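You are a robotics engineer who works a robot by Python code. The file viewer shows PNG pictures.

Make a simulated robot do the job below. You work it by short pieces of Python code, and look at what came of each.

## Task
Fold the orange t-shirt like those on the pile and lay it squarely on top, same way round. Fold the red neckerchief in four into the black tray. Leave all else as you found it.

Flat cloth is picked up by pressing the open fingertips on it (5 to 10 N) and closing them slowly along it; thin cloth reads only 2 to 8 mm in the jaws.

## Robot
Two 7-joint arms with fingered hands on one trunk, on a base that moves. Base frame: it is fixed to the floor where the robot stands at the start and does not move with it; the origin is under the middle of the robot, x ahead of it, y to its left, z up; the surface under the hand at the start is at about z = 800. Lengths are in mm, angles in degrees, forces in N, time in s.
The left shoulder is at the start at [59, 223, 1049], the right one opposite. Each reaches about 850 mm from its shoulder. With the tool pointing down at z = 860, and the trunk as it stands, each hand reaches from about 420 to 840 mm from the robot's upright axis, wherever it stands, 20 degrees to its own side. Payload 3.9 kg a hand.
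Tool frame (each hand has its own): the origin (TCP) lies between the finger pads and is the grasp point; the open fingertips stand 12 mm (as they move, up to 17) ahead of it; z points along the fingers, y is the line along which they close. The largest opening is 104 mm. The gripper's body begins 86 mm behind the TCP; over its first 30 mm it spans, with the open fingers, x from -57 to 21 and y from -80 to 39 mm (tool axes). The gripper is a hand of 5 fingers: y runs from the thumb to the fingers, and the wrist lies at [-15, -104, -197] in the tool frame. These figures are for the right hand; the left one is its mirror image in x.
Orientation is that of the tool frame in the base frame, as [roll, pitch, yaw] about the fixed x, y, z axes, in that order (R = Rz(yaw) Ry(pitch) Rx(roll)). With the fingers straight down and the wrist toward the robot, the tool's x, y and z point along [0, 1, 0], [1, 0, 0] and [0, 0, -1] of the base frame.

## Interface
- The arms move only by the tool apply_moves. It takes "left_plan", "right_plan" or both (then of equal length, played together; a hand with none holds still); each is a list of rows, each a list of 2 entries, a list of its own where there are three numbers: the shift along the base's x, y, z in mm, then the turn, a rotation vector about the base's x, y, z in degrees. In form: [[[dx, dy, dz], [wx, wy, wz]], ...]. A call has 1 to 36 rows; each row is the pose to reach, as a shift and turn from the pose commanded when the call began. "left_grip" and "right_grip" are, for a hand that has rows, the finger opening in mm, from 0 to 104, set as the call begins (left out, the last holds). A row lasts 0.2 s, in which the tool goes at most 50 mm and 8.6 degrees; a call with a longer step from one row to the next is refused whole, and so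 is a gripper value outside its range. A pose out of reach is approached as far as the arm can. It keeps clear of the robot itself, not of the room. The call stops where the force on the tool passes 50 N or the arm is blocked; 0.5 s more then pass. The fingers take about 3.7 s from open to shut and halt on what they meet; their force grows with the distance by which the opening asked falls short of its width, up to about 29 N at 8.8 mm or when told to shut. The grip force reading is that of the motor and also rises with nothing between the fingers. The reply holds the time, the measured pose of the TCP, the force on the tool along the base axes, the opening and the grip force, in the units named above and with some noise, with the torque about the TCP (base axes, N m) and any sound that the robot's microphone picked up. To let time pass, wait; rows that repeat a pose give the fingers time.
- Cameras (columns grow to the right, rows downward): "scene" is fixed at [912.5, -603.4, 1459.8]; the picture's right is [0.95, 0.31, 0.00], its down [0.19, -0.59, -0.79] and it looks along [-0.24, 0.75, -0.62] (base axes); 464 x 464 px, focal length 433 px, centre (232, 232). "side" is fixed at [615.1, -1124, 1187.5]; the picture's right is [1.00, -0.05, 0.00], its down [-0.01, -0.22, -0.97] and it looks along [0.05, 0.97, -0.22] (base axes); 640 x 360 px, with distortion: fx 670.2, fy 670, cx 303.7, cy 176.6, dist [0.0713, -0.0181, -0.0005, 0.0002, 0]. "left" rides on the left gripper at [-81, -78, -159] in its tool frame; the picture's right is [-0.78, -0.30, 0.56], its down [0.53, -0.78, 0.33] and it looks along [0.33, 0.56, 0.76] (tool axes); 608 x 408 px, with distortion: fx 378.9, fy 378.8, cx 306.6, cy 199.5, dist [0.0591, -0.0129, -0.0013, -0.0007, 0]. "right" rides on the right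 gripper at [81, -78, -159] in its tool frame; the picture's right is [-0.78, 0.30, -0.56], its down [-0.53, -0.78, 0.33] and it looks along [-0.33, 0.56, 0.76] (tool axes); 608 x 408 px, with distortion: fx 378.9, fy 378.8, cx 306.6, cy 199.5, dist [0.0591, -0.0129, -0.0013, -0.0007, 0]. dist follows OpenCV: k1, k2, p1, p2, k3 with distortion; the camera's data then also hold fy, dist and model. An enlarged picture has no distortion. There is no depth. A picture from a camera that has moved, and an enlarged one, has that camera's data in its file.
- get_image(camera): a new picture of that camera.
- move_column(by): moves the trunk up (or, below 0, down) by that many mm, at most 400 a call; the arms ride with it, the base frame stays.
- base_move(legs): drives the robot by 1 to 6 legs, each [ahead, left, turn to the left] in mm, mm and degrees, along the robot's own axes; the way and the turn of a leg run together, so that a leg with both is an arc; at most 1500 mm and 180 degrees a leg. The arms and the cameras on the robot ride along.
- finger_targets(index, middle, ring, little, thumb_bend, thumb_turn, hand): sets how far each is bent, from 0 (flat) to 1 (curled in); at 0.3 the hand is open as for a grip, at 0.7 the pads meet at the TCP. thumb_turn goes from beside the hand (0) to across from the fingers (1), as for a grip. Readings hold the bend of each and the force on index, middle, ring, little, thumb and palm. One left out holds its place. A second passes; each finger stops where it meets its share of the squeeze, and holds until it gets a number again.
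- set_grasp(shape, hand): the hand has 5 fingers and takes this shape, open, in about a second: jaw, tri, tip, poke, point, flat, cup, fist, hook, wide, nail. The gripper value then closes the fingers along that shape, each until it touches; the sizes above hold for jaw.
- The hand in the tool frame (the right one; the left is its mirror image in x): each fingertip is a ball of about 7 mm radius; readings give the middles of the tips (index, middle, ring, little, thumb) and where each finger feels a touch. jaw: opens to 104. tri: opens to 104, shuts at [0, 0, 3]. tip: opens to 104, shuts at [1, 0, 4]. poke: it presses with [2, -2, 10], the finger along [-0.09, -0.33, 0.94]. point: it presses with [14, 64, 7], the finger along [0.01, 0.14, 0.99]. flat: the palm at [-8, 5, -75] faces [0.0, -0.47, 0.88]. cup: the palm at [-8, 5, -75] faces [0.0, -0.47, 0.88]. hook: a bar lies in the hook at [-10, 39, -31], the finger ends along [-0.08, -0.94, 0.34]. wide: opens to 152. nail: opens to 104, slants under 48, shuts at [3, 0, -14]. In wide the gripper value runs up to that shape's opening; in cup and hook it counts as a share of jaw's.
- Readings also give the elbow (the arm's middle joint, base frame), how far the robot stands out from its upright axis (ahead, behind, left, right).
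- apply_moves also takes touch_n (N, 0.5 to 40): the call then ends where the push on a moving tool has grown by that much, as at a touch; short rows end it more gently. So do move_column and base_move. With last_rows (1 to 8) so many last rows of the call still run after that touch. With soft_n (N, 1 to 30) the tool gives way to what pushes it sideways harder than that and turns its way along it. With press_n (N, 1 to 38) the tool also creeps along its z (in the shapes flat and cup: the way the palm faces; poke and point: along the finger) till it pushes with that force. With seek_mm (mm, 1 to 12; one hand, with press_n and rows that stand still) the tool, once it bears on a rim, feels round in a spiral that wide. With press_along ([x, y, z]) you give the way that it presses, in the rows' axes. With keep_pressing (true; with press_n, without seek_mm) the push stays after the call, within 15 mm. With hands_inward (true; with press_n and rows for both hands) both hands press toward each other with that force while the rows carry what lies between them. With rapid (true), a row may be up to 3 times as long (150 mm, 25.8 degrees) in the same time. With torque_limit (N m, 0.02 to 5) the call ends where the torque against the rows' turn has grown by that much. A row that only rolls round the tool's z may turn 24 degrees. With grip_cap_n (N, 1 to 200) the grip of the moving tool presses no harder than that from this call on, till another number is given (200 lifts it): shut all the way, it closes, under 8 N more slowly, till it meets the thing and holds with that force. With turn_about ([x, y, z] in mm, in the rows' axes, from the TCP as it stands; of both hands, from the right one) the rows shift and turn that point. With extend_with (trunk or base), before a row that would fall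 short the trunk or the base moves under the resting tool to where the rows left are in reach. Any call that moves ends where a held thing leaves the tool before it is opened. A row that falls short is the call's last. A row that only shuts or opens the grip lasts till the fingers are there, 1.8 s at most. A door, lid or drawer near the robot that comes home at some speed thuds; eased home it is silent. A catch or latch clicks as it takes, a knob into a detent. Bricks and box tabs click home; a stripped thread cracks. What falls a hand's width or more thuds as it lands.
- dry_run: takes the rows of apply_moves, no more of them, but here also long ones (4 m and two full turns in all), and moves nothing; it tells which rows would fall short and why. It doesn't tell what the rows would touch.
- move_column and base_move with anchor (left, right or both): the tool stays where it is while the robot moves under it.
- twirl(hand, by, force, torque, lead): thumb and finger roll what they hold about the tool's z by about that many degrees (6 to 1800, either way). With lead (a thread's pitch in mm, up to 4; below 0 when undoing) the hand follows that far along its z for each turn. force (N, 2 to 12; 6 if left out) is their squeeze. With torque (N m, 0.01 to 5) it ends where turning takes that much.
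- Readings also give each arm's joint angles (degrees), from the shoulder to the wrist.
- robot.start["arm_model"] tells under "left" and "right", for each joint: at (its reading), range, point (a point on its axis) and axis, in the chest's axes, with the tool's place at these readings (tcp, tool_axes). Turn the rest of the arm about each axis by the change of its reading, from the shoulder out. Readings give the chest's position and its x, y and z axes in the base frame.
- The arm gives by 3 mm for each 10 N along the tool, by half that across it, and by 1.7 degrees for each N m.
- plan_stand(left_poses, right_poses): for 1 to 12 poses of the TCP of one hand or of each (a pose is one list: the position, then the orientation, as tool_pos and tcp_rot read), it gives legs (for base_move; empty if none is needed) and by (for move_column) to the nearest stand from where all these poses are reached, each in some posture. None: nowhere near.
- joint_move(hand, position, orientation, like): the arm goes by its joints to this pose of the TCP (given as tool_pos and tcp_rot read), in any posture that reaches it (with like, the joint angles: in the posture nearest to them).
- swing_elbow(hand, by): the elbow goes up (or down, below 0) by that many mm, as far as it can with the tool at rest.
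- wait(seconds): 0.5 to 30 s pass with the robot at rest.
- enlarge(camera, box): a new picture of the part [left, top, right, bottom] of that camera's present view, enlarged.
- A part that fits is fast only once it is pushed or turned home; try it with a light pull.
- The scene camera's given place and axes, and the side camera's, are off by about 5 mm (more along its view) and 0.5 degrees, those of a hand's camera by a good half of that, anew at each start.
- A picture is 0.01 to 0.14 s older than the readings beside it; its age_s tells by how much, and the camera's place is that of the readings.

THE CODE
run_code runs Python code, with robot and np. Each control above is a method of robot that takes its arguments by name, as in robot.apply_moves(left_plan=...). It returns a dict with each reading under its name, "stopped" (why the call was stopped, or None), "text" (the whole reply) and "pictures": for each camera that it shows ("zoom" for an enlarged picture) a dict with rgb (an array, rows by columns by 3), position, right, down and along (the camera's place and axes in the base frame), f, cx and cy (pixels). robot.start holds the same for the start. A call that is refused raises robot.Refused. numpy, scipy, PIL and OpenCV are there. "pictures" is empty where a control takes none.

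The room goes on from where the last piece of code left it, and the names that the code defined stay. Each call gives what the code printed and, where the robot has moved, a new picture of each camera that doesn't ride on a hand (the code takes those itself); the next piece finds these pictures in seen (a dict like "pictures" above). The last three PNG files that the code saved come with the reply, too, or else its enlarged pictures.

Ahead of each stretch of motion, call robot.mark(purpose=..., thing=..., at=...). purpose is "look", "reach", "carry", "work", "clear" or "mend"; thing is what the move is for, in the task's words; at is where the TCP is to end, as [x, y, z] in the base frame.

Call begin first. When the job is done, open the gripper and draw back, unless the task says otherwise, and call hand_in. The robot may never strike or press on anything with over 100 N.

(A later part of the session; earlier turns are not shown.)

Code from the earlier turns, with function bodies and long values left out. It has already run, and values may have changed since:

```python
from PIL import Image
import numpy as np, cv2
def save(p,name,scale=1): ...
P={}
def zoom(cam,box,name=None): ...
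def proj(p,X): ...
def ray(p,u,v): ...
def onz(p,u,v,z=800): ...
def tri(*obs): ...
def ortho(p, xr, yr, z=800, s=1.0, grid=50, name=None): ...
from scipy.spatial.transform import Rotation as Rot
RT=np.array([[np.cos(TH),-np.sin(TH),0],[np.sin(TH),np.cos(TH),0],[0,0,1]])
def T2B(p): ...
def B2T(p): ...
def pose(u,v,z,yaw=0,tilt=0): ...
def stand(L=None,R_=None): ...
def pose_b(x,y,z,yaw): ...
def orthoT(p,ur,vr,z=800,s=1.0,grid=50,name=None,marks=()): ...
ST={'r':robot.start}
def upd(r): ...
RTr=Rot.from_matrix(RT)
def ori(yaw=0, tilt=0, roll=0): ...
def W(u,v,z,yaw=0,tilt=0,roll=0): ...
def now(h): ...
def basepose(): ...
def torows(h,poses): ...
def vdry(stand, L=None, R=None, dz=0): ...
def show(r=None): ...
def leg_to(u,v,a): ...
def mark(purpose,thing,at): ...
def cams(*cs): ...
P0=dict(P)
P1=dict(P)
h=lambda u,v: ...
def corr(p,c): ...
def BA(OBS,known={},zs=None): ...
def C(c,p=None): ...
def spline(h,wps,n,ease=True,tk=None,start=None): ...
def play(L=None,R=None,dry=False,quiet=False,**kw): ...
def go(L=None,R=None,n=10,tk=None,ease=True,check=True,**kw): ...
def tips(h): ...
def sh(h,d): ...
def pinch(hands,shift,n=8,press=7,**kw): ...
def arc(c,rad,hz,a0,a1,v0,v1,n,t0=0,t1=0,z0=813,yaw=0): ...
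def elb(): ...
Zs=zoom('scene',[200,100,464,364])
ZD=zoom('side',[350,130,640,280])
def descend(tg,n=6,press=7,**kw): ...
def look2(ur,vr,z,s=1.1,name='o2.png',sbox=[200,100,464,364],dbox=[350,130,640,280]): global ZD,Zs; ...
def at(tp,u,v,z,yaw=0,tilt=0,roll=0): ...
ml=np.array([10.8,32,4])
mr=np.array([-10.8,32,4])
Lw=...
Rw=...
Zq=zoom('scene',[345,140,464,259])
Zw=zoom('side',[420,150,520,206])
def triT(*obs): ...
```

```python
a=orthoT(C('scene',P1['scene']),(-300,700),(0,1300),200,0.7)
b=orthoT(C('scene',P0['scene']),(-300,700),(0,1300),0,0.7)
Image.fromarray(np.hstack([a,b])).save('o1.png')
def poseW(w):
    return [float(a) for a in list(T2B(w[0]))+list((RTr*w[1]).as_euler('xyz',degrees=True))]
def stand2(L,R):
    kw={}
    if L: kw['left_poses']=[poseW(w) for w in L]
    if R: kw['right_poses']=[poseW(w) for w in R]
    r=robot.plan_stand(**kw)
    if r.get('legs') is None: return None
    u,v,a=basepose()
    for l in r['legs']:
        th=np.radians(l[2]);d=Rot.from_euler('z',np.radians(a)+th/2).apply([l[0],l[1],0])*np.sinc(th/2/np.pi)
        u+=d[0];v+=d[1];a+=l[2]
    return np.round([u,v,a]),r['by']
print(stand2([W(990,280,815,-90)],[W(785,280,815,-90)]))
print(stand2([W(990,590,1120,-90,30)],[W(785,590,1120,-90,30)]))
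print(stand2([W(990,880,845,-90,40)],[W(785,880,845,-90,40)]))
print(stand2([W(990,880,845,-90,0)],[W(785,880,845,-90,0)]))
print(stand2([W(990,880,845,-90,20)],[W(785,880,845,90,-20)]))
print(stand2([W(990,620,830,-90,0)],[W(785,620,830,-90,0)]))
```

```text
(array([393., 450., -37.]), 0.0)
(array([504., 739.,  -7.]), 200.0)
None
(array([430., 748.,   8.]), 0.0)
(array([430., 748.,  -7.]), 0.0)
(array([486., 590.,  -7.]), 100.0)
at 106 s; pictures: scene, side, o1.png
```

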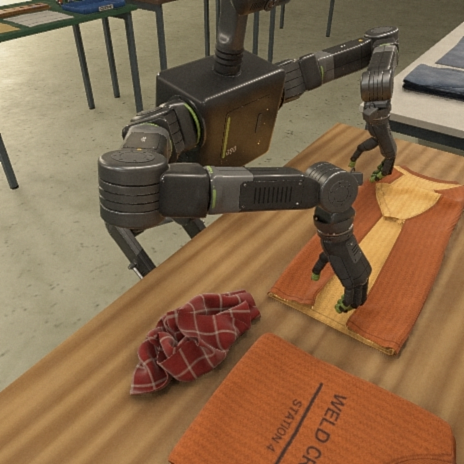

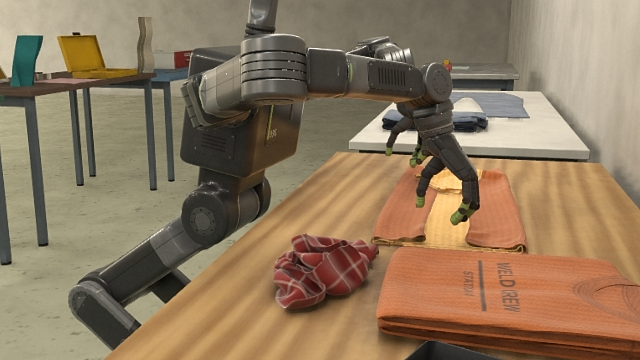

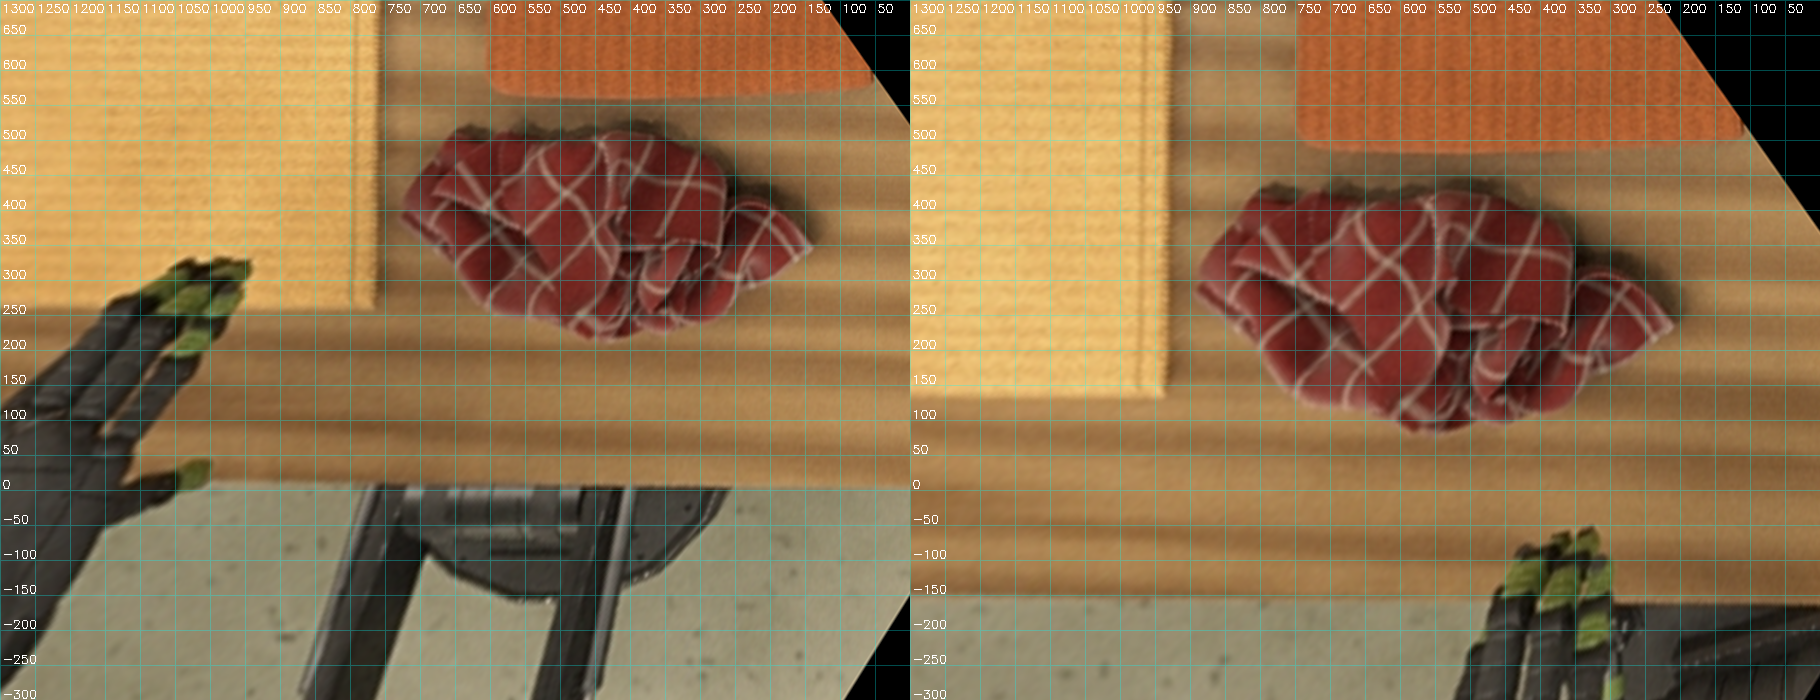

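```python
def seqs(tl,tr,yl=-90,yr=-90):
    Ls=[W(945,740,880,-60),W(990,290,880,yl),W(990,280,815,yl),W(990,260,980,yl,tl*0.6),W(990,230,1130,yl,tl),W(990,360,1120,yl,tl),W(990,500,990,yl,tl),W(990,660,850,yl,tl),W(990,740,880,yl,0),W(990,400,880,yl),W(990,400,825,yl),W(990,500,1200,yl,30)]
    Rs=[W(830,290,880,-45),W(785,290,880,yr),W(785,280,815,yr),W(785,260,980,yr,tr*0.6),W(785,230,1130,yr,tr),W(785,360,1120,yr,tr),W(785,500,990,yr,tr),W(785,660,850,yr,tr),W(785,740,880,yr,0),W(785,400,880,yr),W(785,400,825,yr),W(785,500,1200,yr,30)]
    return Ls,Rs
for st,dz in (((480,650,-30),130),((490,650,-40),150),((520,660,-45),200)):
    for tl in (15,35):
        print(st,dz,tl,vdry(st,*seqs(tl,tl),dz=dz))
```

```text
(480, 650, -30) 130 15 right hand would fall short: row 8, 9, 10, 12 (row 8: the arm would meet the robot's body; short by 190.0 mm and 0.0 degrees; no clear posture reaches the last pose from here; it does with the base -71.0 mm ahead and 71.0 to the left; it does with the tool turned by [15.0, 2.0, 0.0] degrees about the base axes; with extend_with 
(480, 650, -30) 130 35 right hand would fall short: row 7, 8, 9, 10, 12 (row 7: the arm would meet the robot's body; short by 131.0 mm and 0.0 degrees; no clear posture reaches the last pose from here; it does with the base -71.0 mm ahead and 71.0 to the left; it does with the tool turned by [15.0, 2.0, 0.0] degrees about the base axes; with extend_wi
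(490, 650, -40) 150 15 left hand would fall short: row 1, 2 (row 1: joint 4 at its end (1 is at the shoulder); short by 154.0 mm and 37.0 degrees; another posture of the arm reaches the last pose; with extend_with the robot looks for a place from which the rows are in reach)
right hand would fall short: row 7, 8, 9, 10, 12 (row 7: the arm would meet the robot's body; short by 42.0 mm and 0.0 degrees; no clear posture reaches the last pose from here; it does with the base -71.0 mm ahead and 71.0 to the left; it does with the tool turned by [13.0, -6.0, 5.0] degrees about the base axes; with extend_wi
(490, 650, -40) 150 35 left hand would fall short: row 1, 2 (row 1: joint 4 at its end (1 is at the shoulder); short by 154.0 mm and 37.0 degrees; another posture of the arm reaches the last pose; with extend_with the robot looks for a place from which the rows are in reach)
right hand would fall short: row 7, 8, 9, 10, 12 (row 7: the arm would meet the robot's body; short by 182.0 mm and 0.0 degrees; no clear posture reaches the last pose from here; it does with the base -71.0 mm ahead and 71.0 to the left; it does with the tool turned by [13.0, -6.0, 5.0] degrees about the base axes; with extend_w
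(520, 660, -45) 200 15 left hand would fall short: row 1, 2 (row 1: joint 4 at its end (1 is at the shoulder); short by 209.0 mm and 36.0 degrees; another posture of the arm reaches the last pose; with extend_with the robot looks for a place from which the rows are in reach)
right hand would fall short: row 7, 8, 9, 10, 12 (row 7: the arm would meet the robot's body; short by 48.0 mm and 0.0 degrees; no clear posture reaches the last pose from here; it does with the base -71.0 mm ahead and 71.0 to the left; it does with the tool turned by [28.0, 11.0, 0.0] degrees about the base axes; with extend_wi
(520, 660, -45) 200 35 left hand would fall short: row 1, 2 (row 1: joint 4 at its end (1 is at the shoulder); short by 209.0 mm and 36.0 degrees; another posture of the arm reaches the last pose; with extend_with the robot looks for a place from which the rows are in reach)
right hand would fall short: row 6, 7, 8, 9, 10, 12 (row 6: the arm would meet the robot's body; short by 5.0 mm and 0.0 degrees; no clear posture reaches the last pose from here; it does with the base -71.0 mm ahead and 71.0 to the left; it does with the tool turned by [28.0, 11.0, 0.0] degrees about the base axes; with extend_
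at 106 s; pictures: scene, side
```

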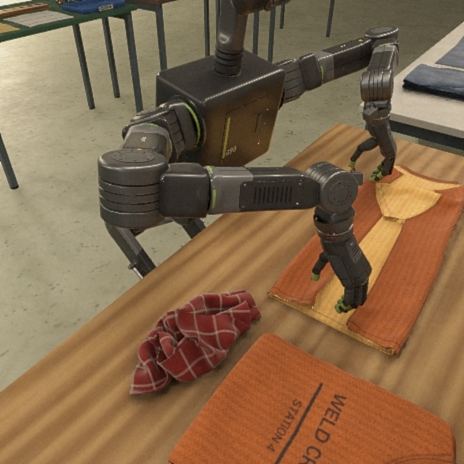

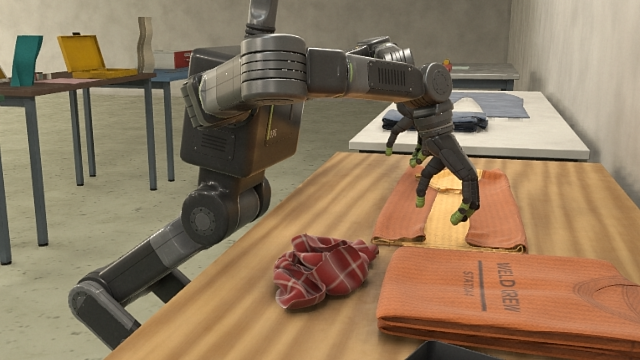

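```python
import re,time
def fails(t):
    out=[]
    for l in t.split('\n'):
        m=re.match(r'(left|right) hand would fall short: row ([\d, ]+) \(row \d+: ([^;]*); short by ([\d.]+)',l)
        if m: out.append(m.group(1)[0]+':'+m.group(2).replace(' ','')+' '+m.group(3)[:28]+' '+m.group(4))
    return ' | '.join(out) if out else t[:40]
def seq2(ve,tl,tr,yl=-90,yr=-90):
    vf=ve-300
    Ls=[W(1000,600,900,-40),W(990,290,880,yl),W(990,280,815,yl),W(990,260,980,yl,tl*0.6),W(990,240,1130,yl,tl),W(990,vf,1120,yl,tl),W(990,vf+150,990,yl,tl),W(990,ve,850,yl,tl),W(990,ve+70,880,yl,0)]
    Rs=[W(860,290,880,-45),W(785,290,880,yr),W(785,280,815,yr),W(785,260,980,yr,tr*0.6),W(785,240,1130,yr,tr),W(785,vf,1120,yr,tr),W(785,vf+150,990,yr,tr),W(785,ve,850,yr,tr),W(785,ve+70,880,yr,0)]
    return Ls,Rs
t0=time.time()
for st in ((402,525,-7),(410,600,-15),(420,560,-10),(380,600,-25),(430,520,0)):
    for ve in (600,660):
        print(st,ve,fails(vdry(st,*seq2(ve,20,20))))
print(time.time()-t0)
```

```text
(402, 525, -7) 600 l:5,6 the arm is stretched 93.0 | r:8,9 the arm would meet the robot 195.0
(402, 525, -7) 660 l:5,6 the arm is stretched 93.0 | r:7,8,9 the arm would meet the robot 65.0
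(410, 600, -15) 600 l:5,6 the arm is stretched 124.0 | r:8,9 the arm would meet the robot 147.0
(410, 600, -15) 660 l:5,6 the arm is stretched 124.0 | r:7,8,9 the arm would meet the robot 20.0
(420, 560, -10) 600 l:5 the arm would meet the robot 69.0 | r:8,9 the arm would meet the robot 163.0
(420, 560, -10) 660 l:5 the arm would meet the robot 69.0 | r:7,8,9 the arm would meet the robot 33.0
(380, 600, -25) 600 l:5 the arm is stretched 48.0 | r:7,8,9 the arm would meet the robot 31.0
(380, 600, -25) 660 l:5 the arm is stretched 48.0 | r:7,8,9 the arm would meet the robot 104.0
(430, 520, 0) 600 l:5,6 the arm would meet the robot 133.0 | r:5,6,8,9 joint 1, 6 at its end (1 is  58.0
(430, 520, 0) 660 l:5,6 the arm would meet the robot 133.0 | r:5,6,7,8,9 joint 1, 6 at its end (1 is  58.0
50.89136528968811
at 106 s; pictures: scene, side
```

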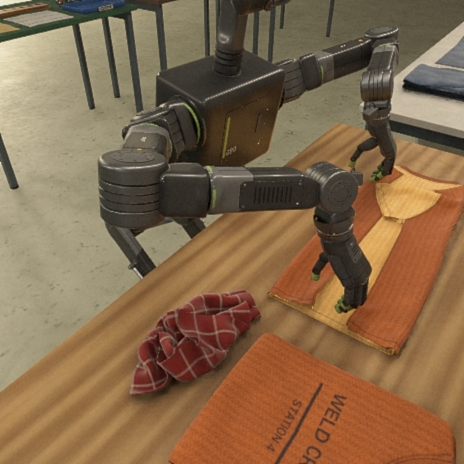

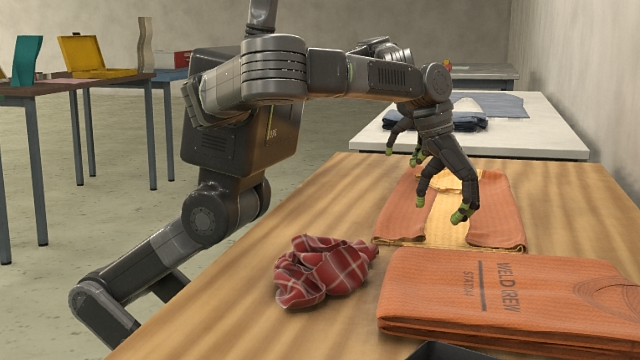

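```python
AM=robot.start['arm_model']
def fk_chest(h,q):
    m=AM[h];R=np.eye(3);t=np.zeros(3);pts=[];axs=[]
    for i in range(7):
        p=np.array(m['point'][i]);a=np.array(m['axis'][i],float);a/=np.linalg.norm(a)
        pts.append(R@p+t);axs.append(R@a)
        Ri=Rot.from_rotvec(a*np.radians(q[i]-m['at'][i])).as_matrix()
        t=R@(p-Ri@p)+t;R=R@Ri
    return R@np.array(m['tcp'])+t,R@np.array(m['tool_axes']).T,np.array(pts),np.array(axs)
def chest_now():
    r=ST['r'];return B2T(r['chest position']),RT.T@np.array(r['chest axes']).T
def chest_at(st,dz=0):
    Rz=Rot.from_euler('z',st[2],degrees=True).as_matrix()
    return np.array([st[0],st[1],1055+dz])+Rz@[22,0,0],Rz@Rot.from_euler('y',9.88,degrees=True).as_matrix()
def fk(h,q,ch=None):
    c,Rc=ch or chest_now();p,R,pts,axs=fk_chest(h,q)
    return c+Rc@p,Rc@R,c+pts@Rc.T,axs@Rc.T
def ik(h,w,q0,ch=None,it=60,pull=0.0):
    q=np.array(q0,float);rg=np.array(AM[h]['range']);Rt=w[1].as_matrix()
    for _ in range(it):
        p,R,pts,axs=fk(h,q,ch)
        e=np.r_[w[0]-p,200*Rot.from_matrix(Rt@R.T).as_rotvec()]
        J=np.vstack([np.cross(axs,p-pts).T,200*axs.T])
        if np.linalg.norm(e)<0.3: break
        e2=e*min(1,60/np.linalg.norm(e))
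        wt=np.ones(7)
        for k in range(2):
            Jw=J*wt;dq=wt*(Jw.T@np.linalg.solve(Jw@Jw.T+100*np.eye(6),e2))
            qn=q+np.degrees(dq);bad=(qn<rg[:,0])|(qn>rg[:,1])
            if not bad.any(): break
            wt[bad]=0.02
        q=np.clip(qn,rg[:,0],rg[:,1])
    return q,np.linalg.norm(e)
for hh in ('left','right'):
    p,R,pts,_=fk(hh,ST['r'][hh+'_joint angles']);print(hh,p.round(1),now(hh)[0].round(1),pts[3].round(),pts[5].round())
qr=np.array(ST['r']['right_joint angles']);qf=qr.copy();qf[4]+=180;qf[5]*=-1;qf[6]+=180
print(qf,fk('right',qf)[0])
qg,e=ik('right',W(785,285,900,80),qf);print(qg.round(),e,fk('right',qg)[2][3].round())
for t in np.linspace(0,1,11):
    p,R,pts,_=fk('right',qr+(qg-qr)*t);print(p.round(),R[:,2].round(2),pts[3].round())
```

```text
left [753.6 723.8 869.7] [755.6 723.5 868.7] [ 642. 1022. 1104.] [ 738.  735. 1093.]
right [866.1 282.3 866.3] [868.2 282.2 864.7] [ 633.   44. 1125.] [ 835.  266. 1087.]
[ 119.5   46.7 -108.7  108.1   87.8  -71.6   54.8] [866.05960756 282.31700778 866.29852436]
[113.  66. -97. 116. 121. -63. -42.] 0.17857445451716228 [ 547.  -12. 1083.]
[866. 282. 866.] [-0.34  0.   -0.94] [ 633.   44. 1125.]
[839. 370. 895.] [-0.44  0.49 -0.76] [ 625.   37. 1120.]
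[837. 431. 961.] [-0.39  0.85 -0.36] [ 618.   30. 1115.]
[ 864.  453. 1039.] [-0.16  0.98  0.1 ] [ 610.   24. 1111.]
[ 913.  432. 1098.] [0.21 0.87 0.46] [ 602.   18. 1106.]
[ 966.  382. 1116.] [0.61 0.57 0.56] [ 593.   12. 1102.]
[1000.  323. 1088.] [0.9  0.21 0.37] [ 584.    6. 1098.]
[1000.  277. 1027.] [ 1.   -0.07 -0.04] [ 575.    1. 1094.]
[959. 258. 957.] [ 0.84 -0.19 -0.51] [ 566.   -4. 1090.]
[882. 264. 908.] [ 0.47 -0.14 -0.87] [ 557.   -8. 1086.]
[785. 285. 900.] [ 0. -0. -1.] [ 547.  -12. 1083.]
at 106 s; pictures: none, as the robot has not moved
```

```python
def segd(a,b,c,d):
    s=np.linspace(0,1,12)[:,None]
    A=a+(b-a)*s;B=c+(d-c)*s
    return np.linalg.norm(A[:,None]-B[None],axis=2).min()
def caps(h,q,ch):
    p,R,pts,_=fk(h,q,ch);sx=1 if h=='right' else -1
    return [(pts[1],pts[3],55),(pts[3],pts[5],45),(pts[5],p+R@[-15*sx,0,-80],45),(p+R@[-15*sx,0,-80],p+R@[-15*sx,0,-15],35),(p+R@[81*sx,-78,-159],p+R@[81*sx,-78,-175],22)]
def chain(st,Ls,Rs,qL,qR,dz=0):
    ch=chest_at(st,dz)
    for wl,wr in zip(Ls,Rs):
        qL,el=ik('left',wl,qL,ch);qR,er=ik('right',wr,qR,ch)
        d=min(segd(a,b,c,e)-r1-r2 for a,b,r1 in caps('left',qL,ch) for c,e,r2 in caps('right',qR,ch))
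        print('L',qL.round().astype(int),round(el),fk('left',qL,ch)[2][3].round(),'R',qR.round().astype(int),round(er),fk('right',qR,ch)[2][3].round(),'gap',round(d))
    return qL,qR
qL0=ST['r']['left_joint angles']
a,b=chain((402,525,-7),[W(1000,600,900,-40),W(997,287,860,-90),W(997,287,815,-90),W(997,308,815,-90),W(997,280,960,-90,25),W(997,250,1100,-90,40)],[W(775,287,900,90),W(775,287,860,90),W(775,287,815,90),W(775,308,815,90),W(775,280,960,90,0),W(775,250,1100,90,0)],qL0,qg)
a,b=chain((402,665,-7),[W(997,390,1100,-90,40),W(997,530,980,-90,40),W(997,670,850,-90,40),W(997,760,860,-90,0)],[W(775,390,1100,90,0),W(775,530,980,90,-25),W(775,670,850,90,-45),W(775,760,860,90,0)],a,b)
a,b=chain((402,665,-25),[W(997,600,900,-90,0),W(997,400,825,-90),W(997,500,1000,-90,20),W(997,600,1200,-90,35)],[W(775,500,900,0),W(775,400,825,-90),W(775,500,1000,-90,20),W(775,600,1200,-90,35)],a,b)
```

```text
L [ 115   44 -103   97   87  -52   23] 0 [ 752.  924. 1111.] R [112  64 -96 114 126 -68 -52] 0 [ 554.   -7. 1081.] gap 259
L [100 -18 -86  17 115 -67 -53] 0 [ 775.  581. 1051.] R [108  65 -98 115 122 -64 -55] 0 [ 555.   -8. 1069.] gap 101
L [ 96 -20 -86  15 114 -64 -57] 0 [ 771.  575. 1028.] R [ 103   64 -101  114  119  -59  -58] 0 [ 558.   -7. 1055.] gap 101
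L [ 95 -10 -88  30 113 -62 -50] 0 [ 794.  623. 1025.] R [ 103   62 -101  116  117  -57  -54] 0 [ 571.   -1. 1056.] gap 101
L [ 98   0 -74  45 121 -53 -50] 0 [ 810.  679. 1046.] R [118  64 -92 111 131 -76 -50] 0 [ 553.   -5. 1100.] gap 122
L [105  -5 -64  37 128 -53 -53] 0 [ 802.  654. 1088.] R [131  58 -86  94 140 -94 -47] 0 [ 563.   12. 1148.] gap 138
L [105  -5 -64  37 128 -53 -53] 0 [ 802.  794. 1088.] R [131  58 -86  94 140 -94 -47] 0 [ 563.  152. 1148.] gap 138
L [ 87  21 -63  69 128 -50 -56] 0 [804. 944. 990.] R [130  33 -97 109 121 -80 -22] 0 [ 660.  245. 1189.] gap 113
L [ 69  36 -57  71 135 -59 -77] 0 [ 750. 1029.  920.] R [ 121   -6 -109   92  111  -77   -6] 0 [ 741.  454. 1163.] gap 97
L [ 93  41 -77  75 111 -73 -52] 0 [ 770. 1044. 1022.] R [110  10 -99 104 102 -44  -6] 0 [ 748.  359. 1104.] gap 101
L [ 97  49 -78  87 105 -68 -30] 0 [ 856.  959. 1044.] R [ 130   23 -109  127   69  -62   88] 0 [ 558.  222. 1198.] gap 173
L [ 93  16 -82  57  99 -58 -29] 0 [ 869.  771. 1016.] R [ 119   11 -116  108   88  -98  157] 0 [ 622.  267. 1150.] gap 16
L [ 98  41 -68  81 111 -58 -29] 0 [ 870.  913. 1048.] R [ 147  -15 -113   91  113 -113  149] 0 [ 602.  438. 1272.] gap 16
L [110  48 -56  74 124 -70 -30] 0 [ 852.  959. 1100.] R [ 170  -23 -111   68  113 -115  117] 68 [ 519.  525. 1323.] gap 45
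at 106 s; pictures: none, as the robot has not moved
```

```python
w=W(777,289,875,90)
pw=poseW(w)
mark('reach','orange t-shirt',[777,289,818])
try:
    r=upd(robot.joint_move(hand='right',position=pw[:3],orientation=pw[3:],like=[110,64,-97,115,124,-66,-53]));show();elb()
except robot.Refused as e: print('refused',e)
```

```text
t 111.7 stopped: None base [402.4 524.8  -7. ]
  left [755.9 723.2 868.6] yaw/tilt/roll [ 11.7 -24.8   0.3] F [-0.   0.1 -0.1] w 50.4 gf 0.1 ff [0.0, 0.1, 0.0, 0.1, 0.1, 0.0] q [130.7, 69.6, -112.3, 140.1, 89.5, -86.1, 87.3]
  right [776.5 288.7 874.3] yaw/tilt/roll [89.9 -0.3  0. ] F [0.2 0.1 0.2] w 50.2 gf 0.0 ff [0.0, 0.0, 0.0, 0.0, 0.0, 0.0] q [106.1, 64.6, -92.3, 115.6, 121.5, -66.9, -51.2]
elbows [ 642. 1021. 1107.] [ 560.  -11. 1062.] chest [ 426.  520. 1052.]
at 112 s; pictures: scene, side
```

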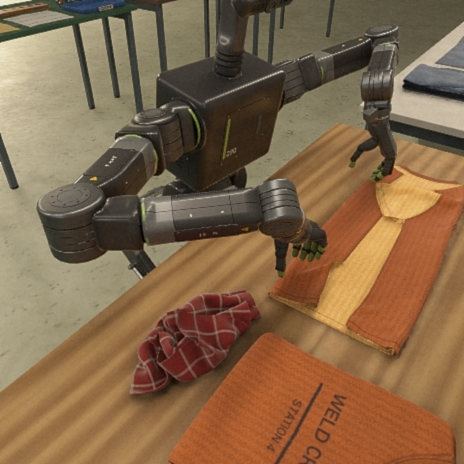

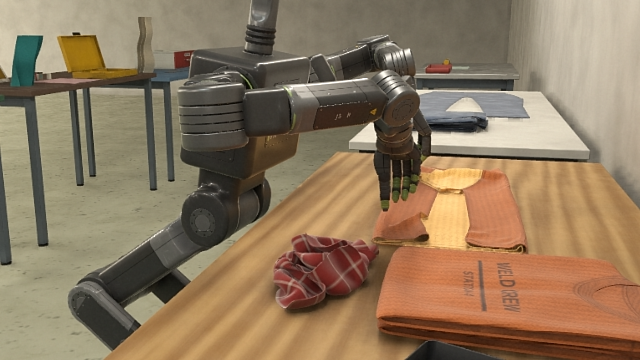

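```python
mark('mend','orange t-shirt',[948,895,860])
r=go([W(890,712,868,4,-8),W(942,722,838,0,0),W(944,748,824,0,0),W(946,860,822,0,0),W(950,895,860,-8,0)],None,n=22,tk=[0.22,0.38,0.48,0.85,1])
zoom('scene',[345,140,464,259],'z1.png');
look2((680,1100),(200,1000),808,1.5)
```

```text
t 116.5 stopped: None base [402.4 524.8  -7. ]
  left [949.5 894.9 859.8] yaw/tilt/roll [-8.  -0.1 -0.2] F [-0.1 -0.3  0.3] w 49.9 gf 0.1 ff [0.0, 0.0, 0.1, 0.0, 0.0, 0.0] q [122.0, 85.2, -111.8, 107.7, 76.9, -55.6, 25.8]
  right [776.5 289.7 874.7] yaw/tilt/roll [89.9  0.1  0.1] F [ 0.1 -0.1  0.1] w 50.2 gf 0.0 ff [0.1, 0.0, 0.0, 0.0, 0.1, 0.0] q [105.5, 64.6, -92.5, 115.3, 121.8, -66.6, -51.8]
at 117 s; pictures: scene, side, z1.png, o2.png
```

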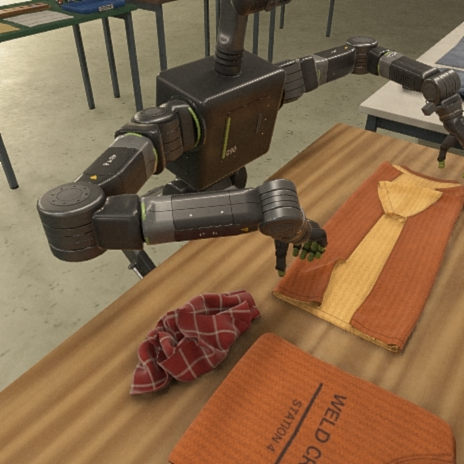

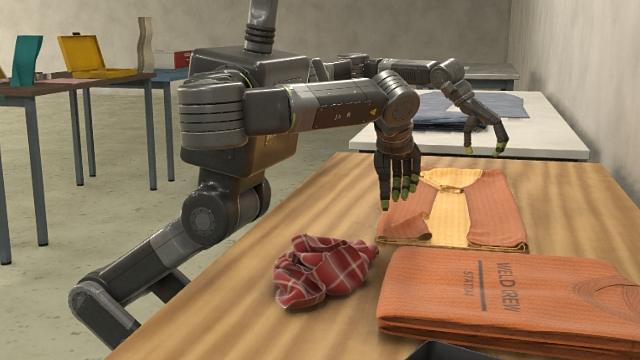

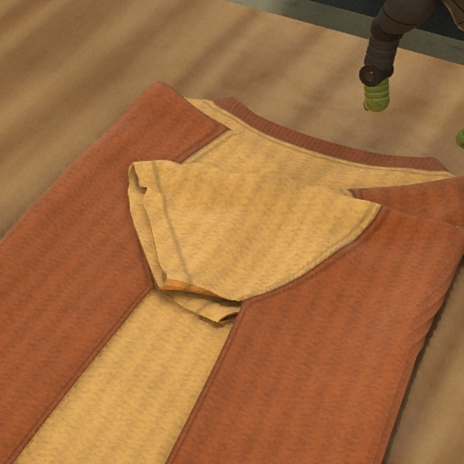

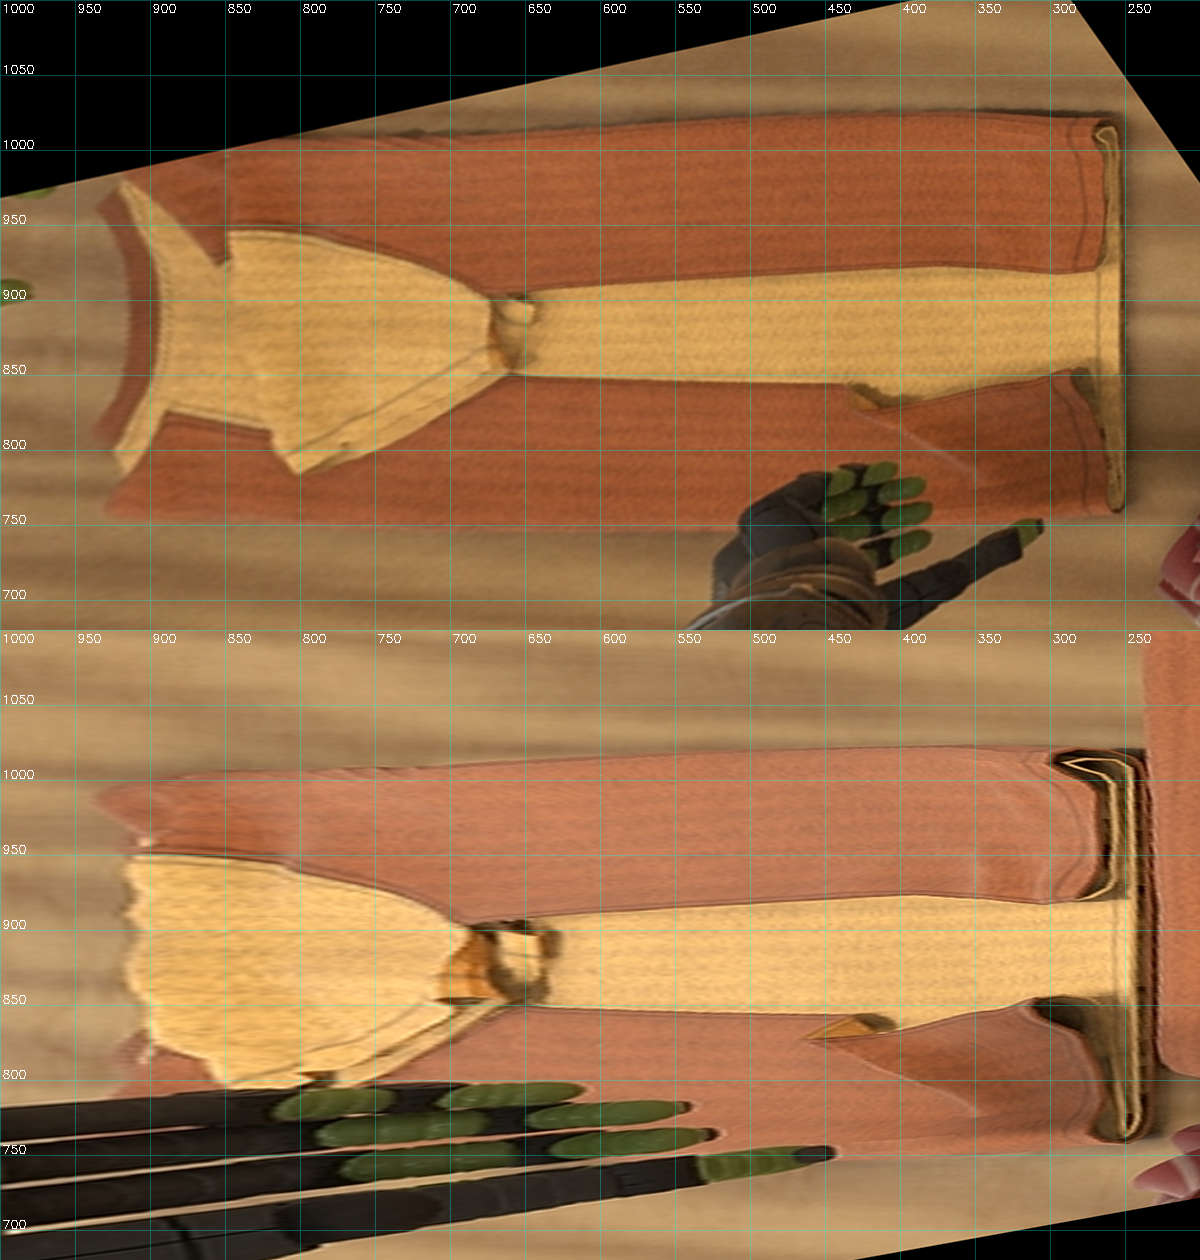

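```python
cams('left','right')
save(P['left'],'l.png',1.5)
mark('reach','orange t-shirt',[997,293,820])
Lw=[W(985,720,900,-35),W(997,420,885,-80),W(997,296,842,-90)]
Rw=[W(778,290,872,90),W(780,292,858,90),W(781,294,842,90)]
r=go(Lw,Rw,n=22,tk=[0.33,0.75,1],left_grip=44,right_grip=44);elb()
cams('left','right')
a=orthoT(C('left'),(900,1100),(200,400),810,3,grid=20,marks=tips('left'))
b=orthoT(C('right'),(700,900),(200,400),810,3,grid=20,marks=tips('right'))
Image.fromarray(np.hstack([a,b])).save('o1.png')
zoom('side',[360,180,560,265],'z2.png');
```

```text
t 122.4 stopped: None base [402.4 524.8  -7. ]
  left [998.  297.7 842.5] yaw/tilt/roll [-89.8   0.    0.2] F [0.  0.  0.3] w 45.6 gf 0.1 ff [0.1, 0.0, 0.0, 0.0, 0.0, 0.1] q [99.5, -10.6, -91.6, 31.5, 117.5, -61.7, -47.8]
  right [781.  293.3 842.7] yaw/tilt/roll [89.9  0.2  0.1] F [0.1 0.1 0. ] w 44.4 gf 0.0 ff [0.0, 0.1, 0.0, 0.0, 0.0, 0.0] q [101.9, 63.5, -93.9, 115.2, 118.7, -62.9, -52.7]
elbows [ 796.  620. 1047.] [ 565.   -8. 1053.] chest [ 426.  518. 1055.]
at 122 s; pictures: scene, side, l.png, o1.png, z2.png
```

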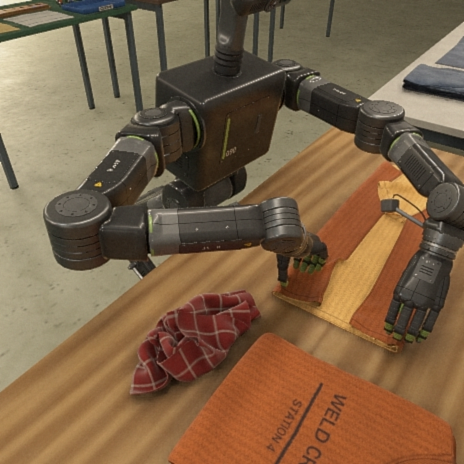

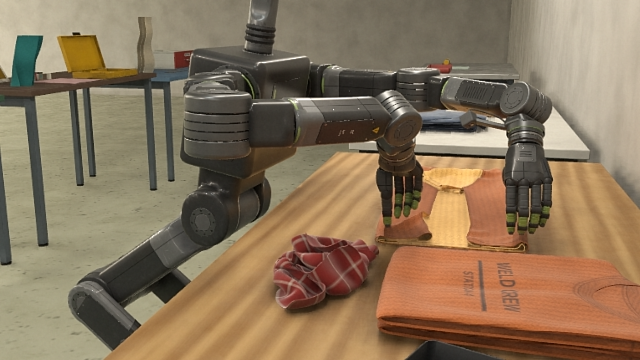

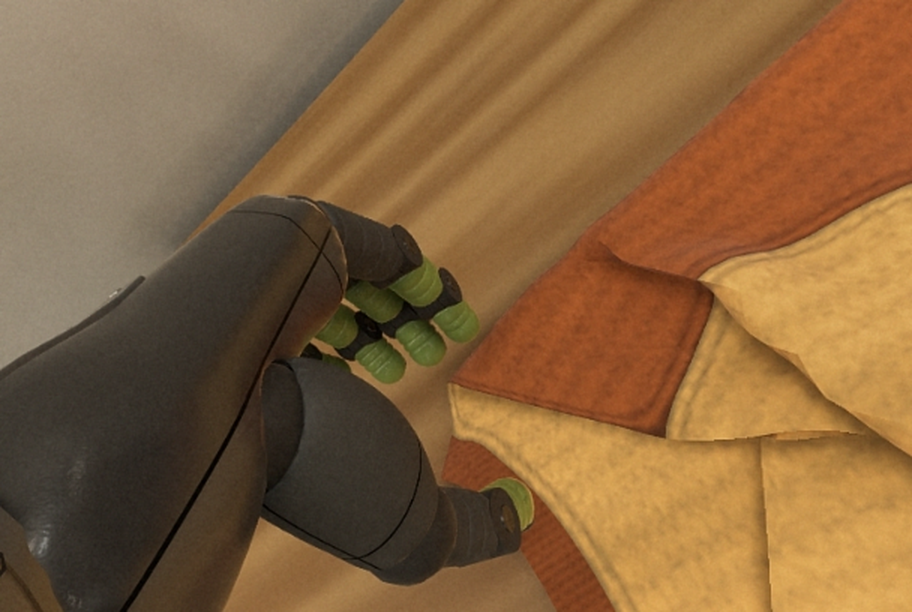

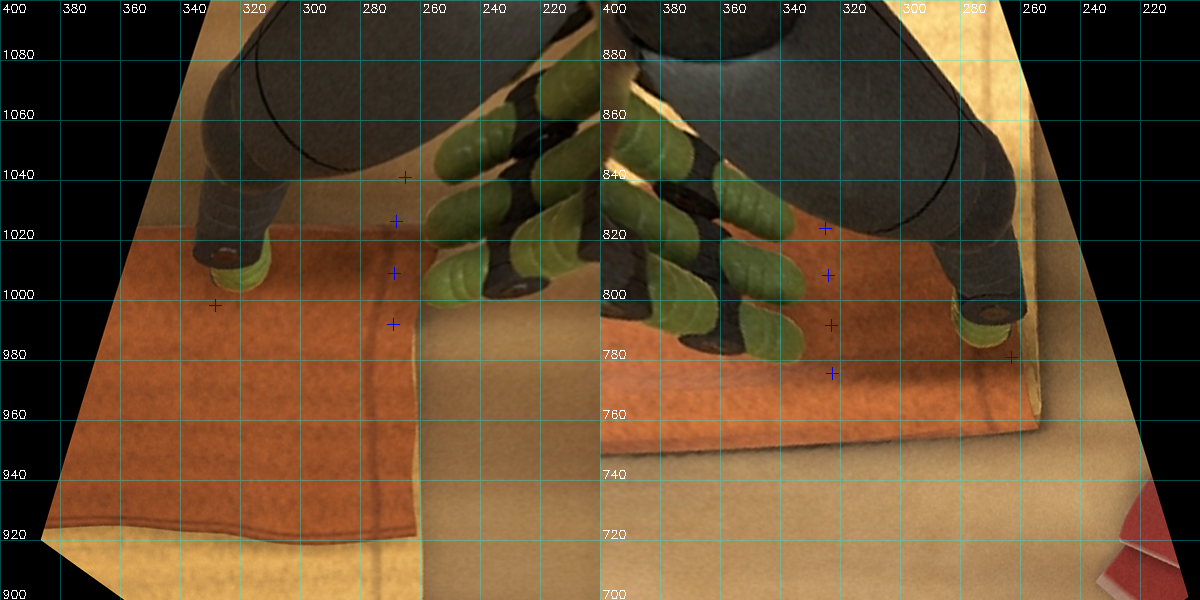

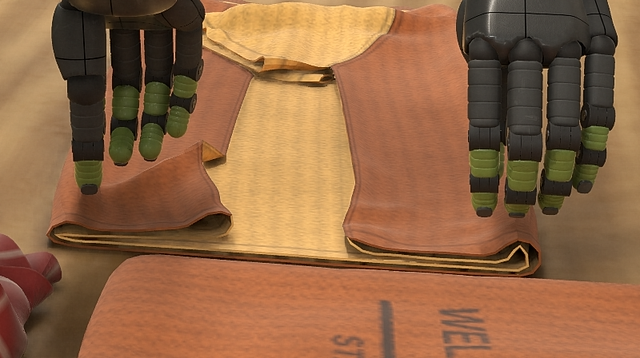

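```python
r=descend({'left':W(997,295,821,-90),'right':W(781,293,821,90)},n=7,press=8)
r=pinch(['left','right'],{'left':[0,17,0],'right':[0,17,0]},n=10,press=8)
print(r['left_fingertips'],r['right_fingertips'])
cams('left','right')
save(P['left'],'l.png',1.5);save(P['right'],'r.png',1.5)
zoom('side',[360,180,560,265],'z2.png');
```

```text
t 124.1 stopped: None base [402.4 524.8  -7. ]
  left [996.5 294.4 814.7] yaw/tilt/roll [-90.2   0.4  -0. ] F [-0.5  1.1 10.9] w 42.2 gf 0.0 ff [0.1, 0.0, 0.1, 0.0, 0.0, 0.0] q [96.2, -12.6, -90.5, 27.6, 116.5, -61.0, -51.3]
  right [781.4 293.5 815.6] yaw/tilt/roll [89.8 -0.2 -0.4] F [ 0.3 -0.5  9.8] w 43.2 gf 0.0 ff [0.0, 0.0, 0.0, 0.0, 0.0, 0.1] q [98.3, 63.1, -94.7, 114.7, 115.7, -60.2, -54.1]
t 126.6 stopped: None base [402.4 524.8  -7. ]
  left [996.3 310.9 814.7] yaw/tilt/roll [-90.3   0.2  -0. ] F [-0.  -0.6  7.5] w 0.0 gf 29.0 ff [0.0, 0.0, 0.1, 0.0, 0.0, 0.0] q [96.4, -7.4, -90.9, 35.8, 115.2, -59.7, -48.2]
  right [782.8 310.2 815.9] yaw/tilt/roll [90.2 -0.3 -0.6] F [ 1.  -1.4  7.4] w 0.0 gf 28.3 ff [0.0, 0.0, 0.0, 0.0, 0.0, 0.1] q [98.3, 60.9, -94.5, 115.6, 114.2, -59.0, -51.3]
[[-6.1, 8.3, 4.5], [11.9, 7.6, 4.3], [28.0, 2.3, -0.5], [42.2, 2.8, -12.5], [0.0, -8.7, 3.0]] [[6.8, 2.5, 3.7], [-7.0, 1.6, 3.5], [-28.0, -0.6, 1.0], [-42.8, 0.6, -12.1], [1.2, -14.7, 3.6]]
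at 127 s; pictures: scene, side, l.png, r.png, z2.png
```

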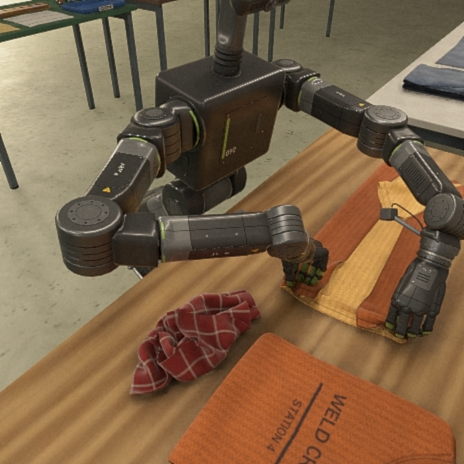

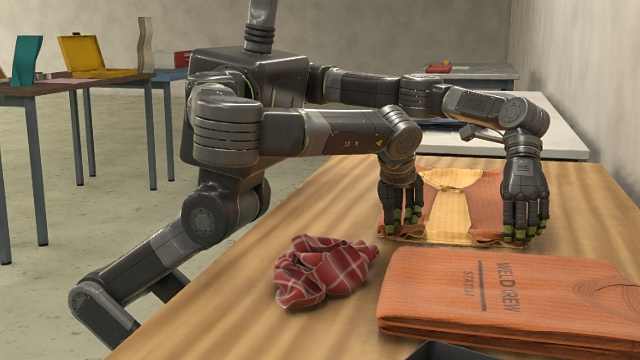

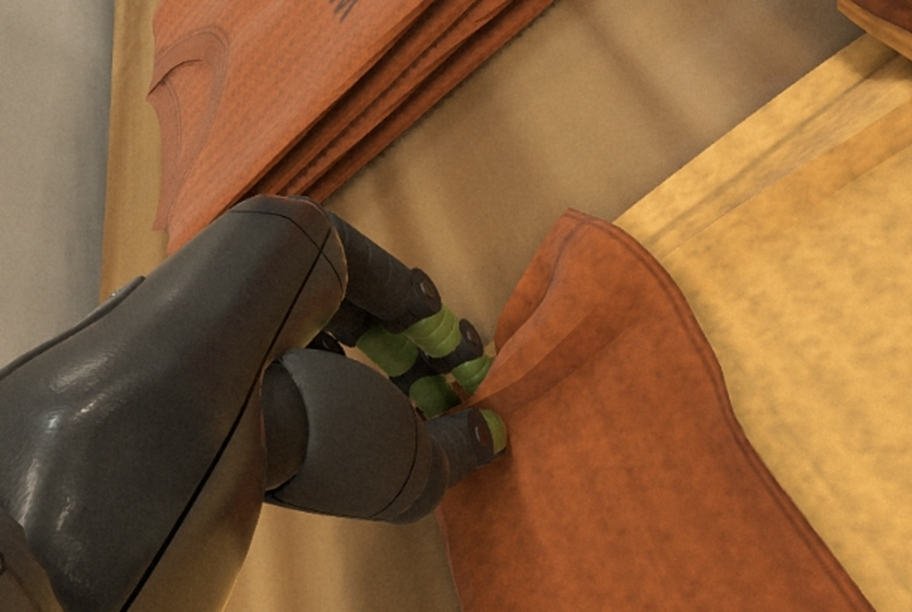

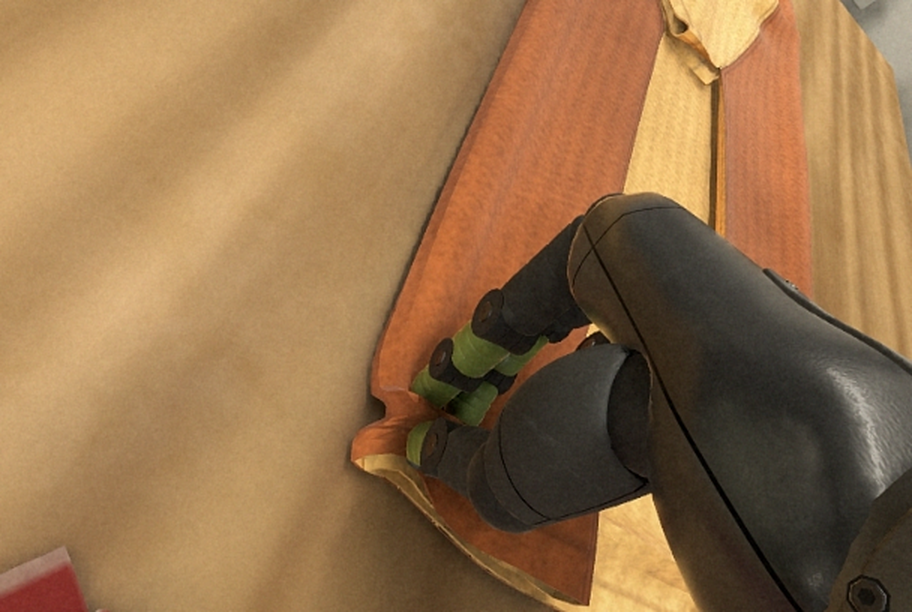

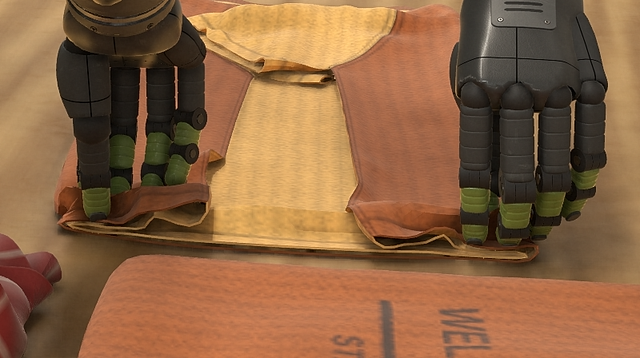

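```python
mark('work','orange t-shirt',[997,262,1095])
r=go([W(996,308,850,-90,5),W(996,288,960,-90,25),W(996,262,1095,-90,40)],[W(782,311,851,90,0),W(781,293,960,90,0),W(781,268,1095,90,0)],n=18,tk=[0.18,0.55,1]);elb()
look2((680,1100),(200,1000),808,1.3,sbox=[200,60,464,364],dbox=[330,20,640,280])
save(ZD,'z1.png');save(Zs,'z2.png')
```

```text
t 131.0 stopped: None base [402.4 524.8  -7. ]
  left [ 995.9  262.1 1090.9] yaw/tilt/roll [-89.8  39.6  -0.3] F [ 0.1 -0.8 -2.5] w 0.0 gf 29.2 ff [0.0, 0.0, 0.0, 0.2, 0.1, 0.1] q [103.9, -0.2, -65.5, 45.1, 127.8, -51.3, -50.1]
  right [ 779.7  267.4 1091.4] yaw/tilt/roll [89.9  0.1  0.4] F [ 0.4  0.2 -0.4] w 0.0 gf 29.4 ff [0.0, 0.0, 0.1, 0.0, 0.0, 0.1] q [125.6, 56.3, -79.5, 96.4, 137.6, -93.2, -41.8]
elbows [ 811.  679. 1079.] [ 581.   12. 1137.] chest [ 427.  518. 1054.]
at 131 s; pictures: scene, side, o2.png, z1.png, z2.png
```

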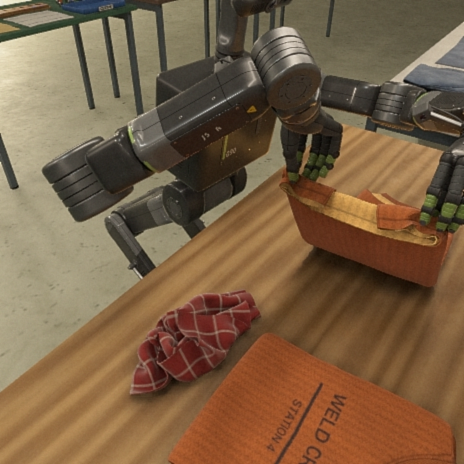

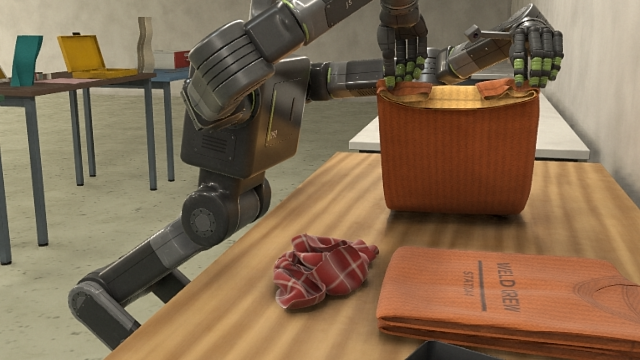

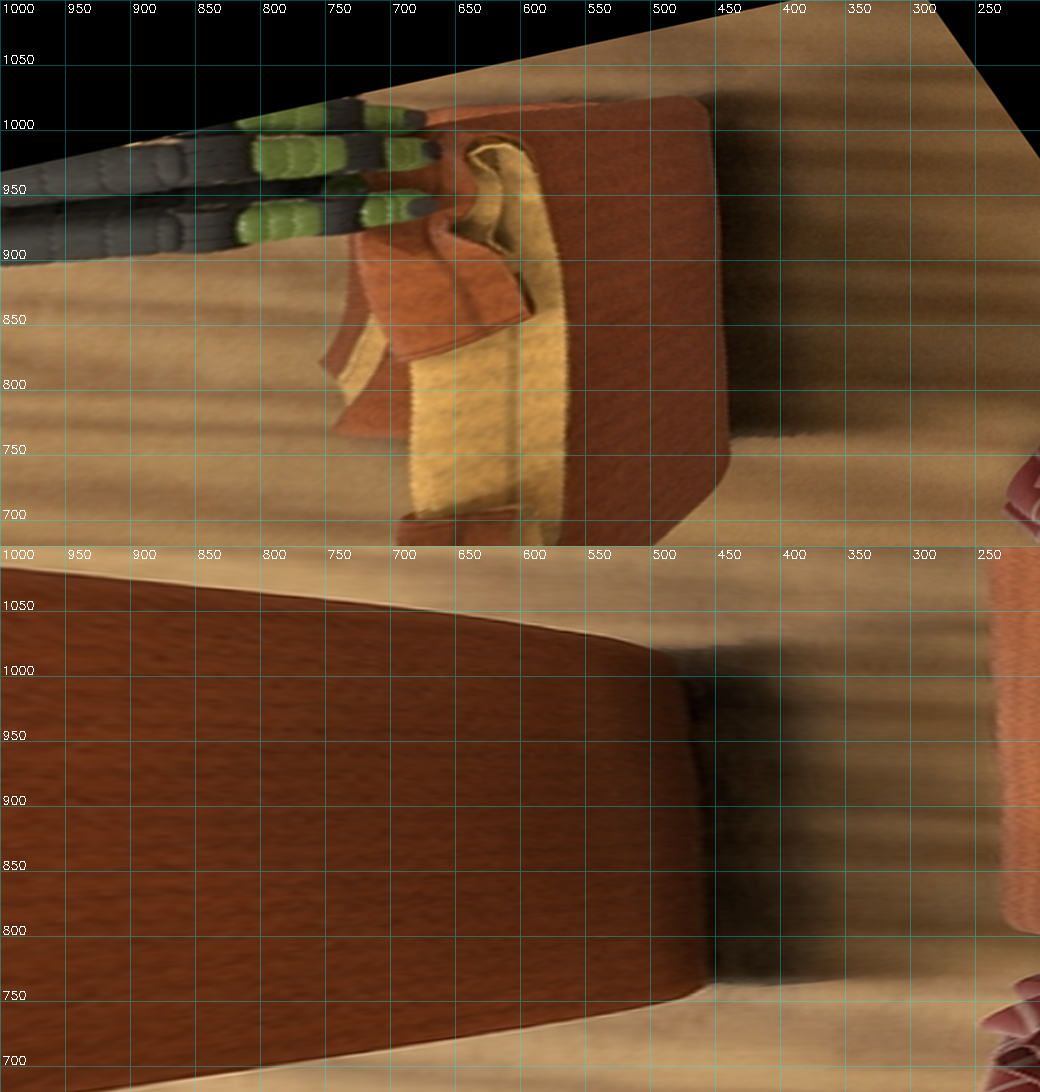

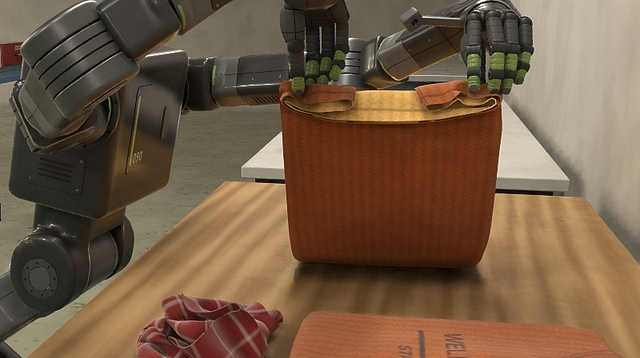

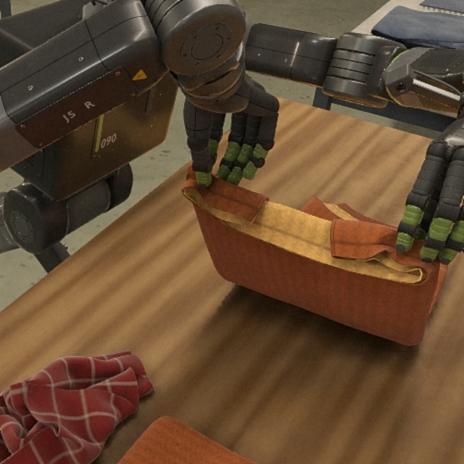

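```python
mark('work','orange t-shirt',[998,680,845])
r=upd(robot.base_move(legs=[leg_to(406,665,-7)]));show();elb()
cams('left','right')
save(P['right'],'r.png',1.5)
look2((680,1100),(200,1000),808,1.3,sbox=[200,60,464,364],dbox=[330,20,640,280])
save(Zs,'z2.png')
```

```text
t 133.6 stopped: None base [406.8 659.9  -6.7]
  left [ 999.1  401.8 1090.9] yaw/tilt/roll [-89.8  39.8  -0.4] F [ 0.5 -1.1 -2.2] w 0.0 gf 29.0 ff [0.1, 0.0, 0.0, 0.1, 0.0, 0.0] q [103.8, -0.1, -65.4, 45.2, 127.8, -51.1, -50.0]
  right [ 782.6  406.8 1091.5] yaw/tilt/roll [89.8 -0.   0.4] F [ 0.2 -0.3 -0.4] w 0.0 gf 28.8 ff [0.0, 0.0, 0.0, 0.1, 0.0, 0.1] q [125.6, 56.3, -79.5, 96.4, 137.5, -93.3, -41.9]
elbows [ 815.  819. 1079.] [ 584.  153. 1137.] chest [ 430.  658. 1054.]
at 135 s; pictures: scene, side, r.png, o2.png, z2.png
```

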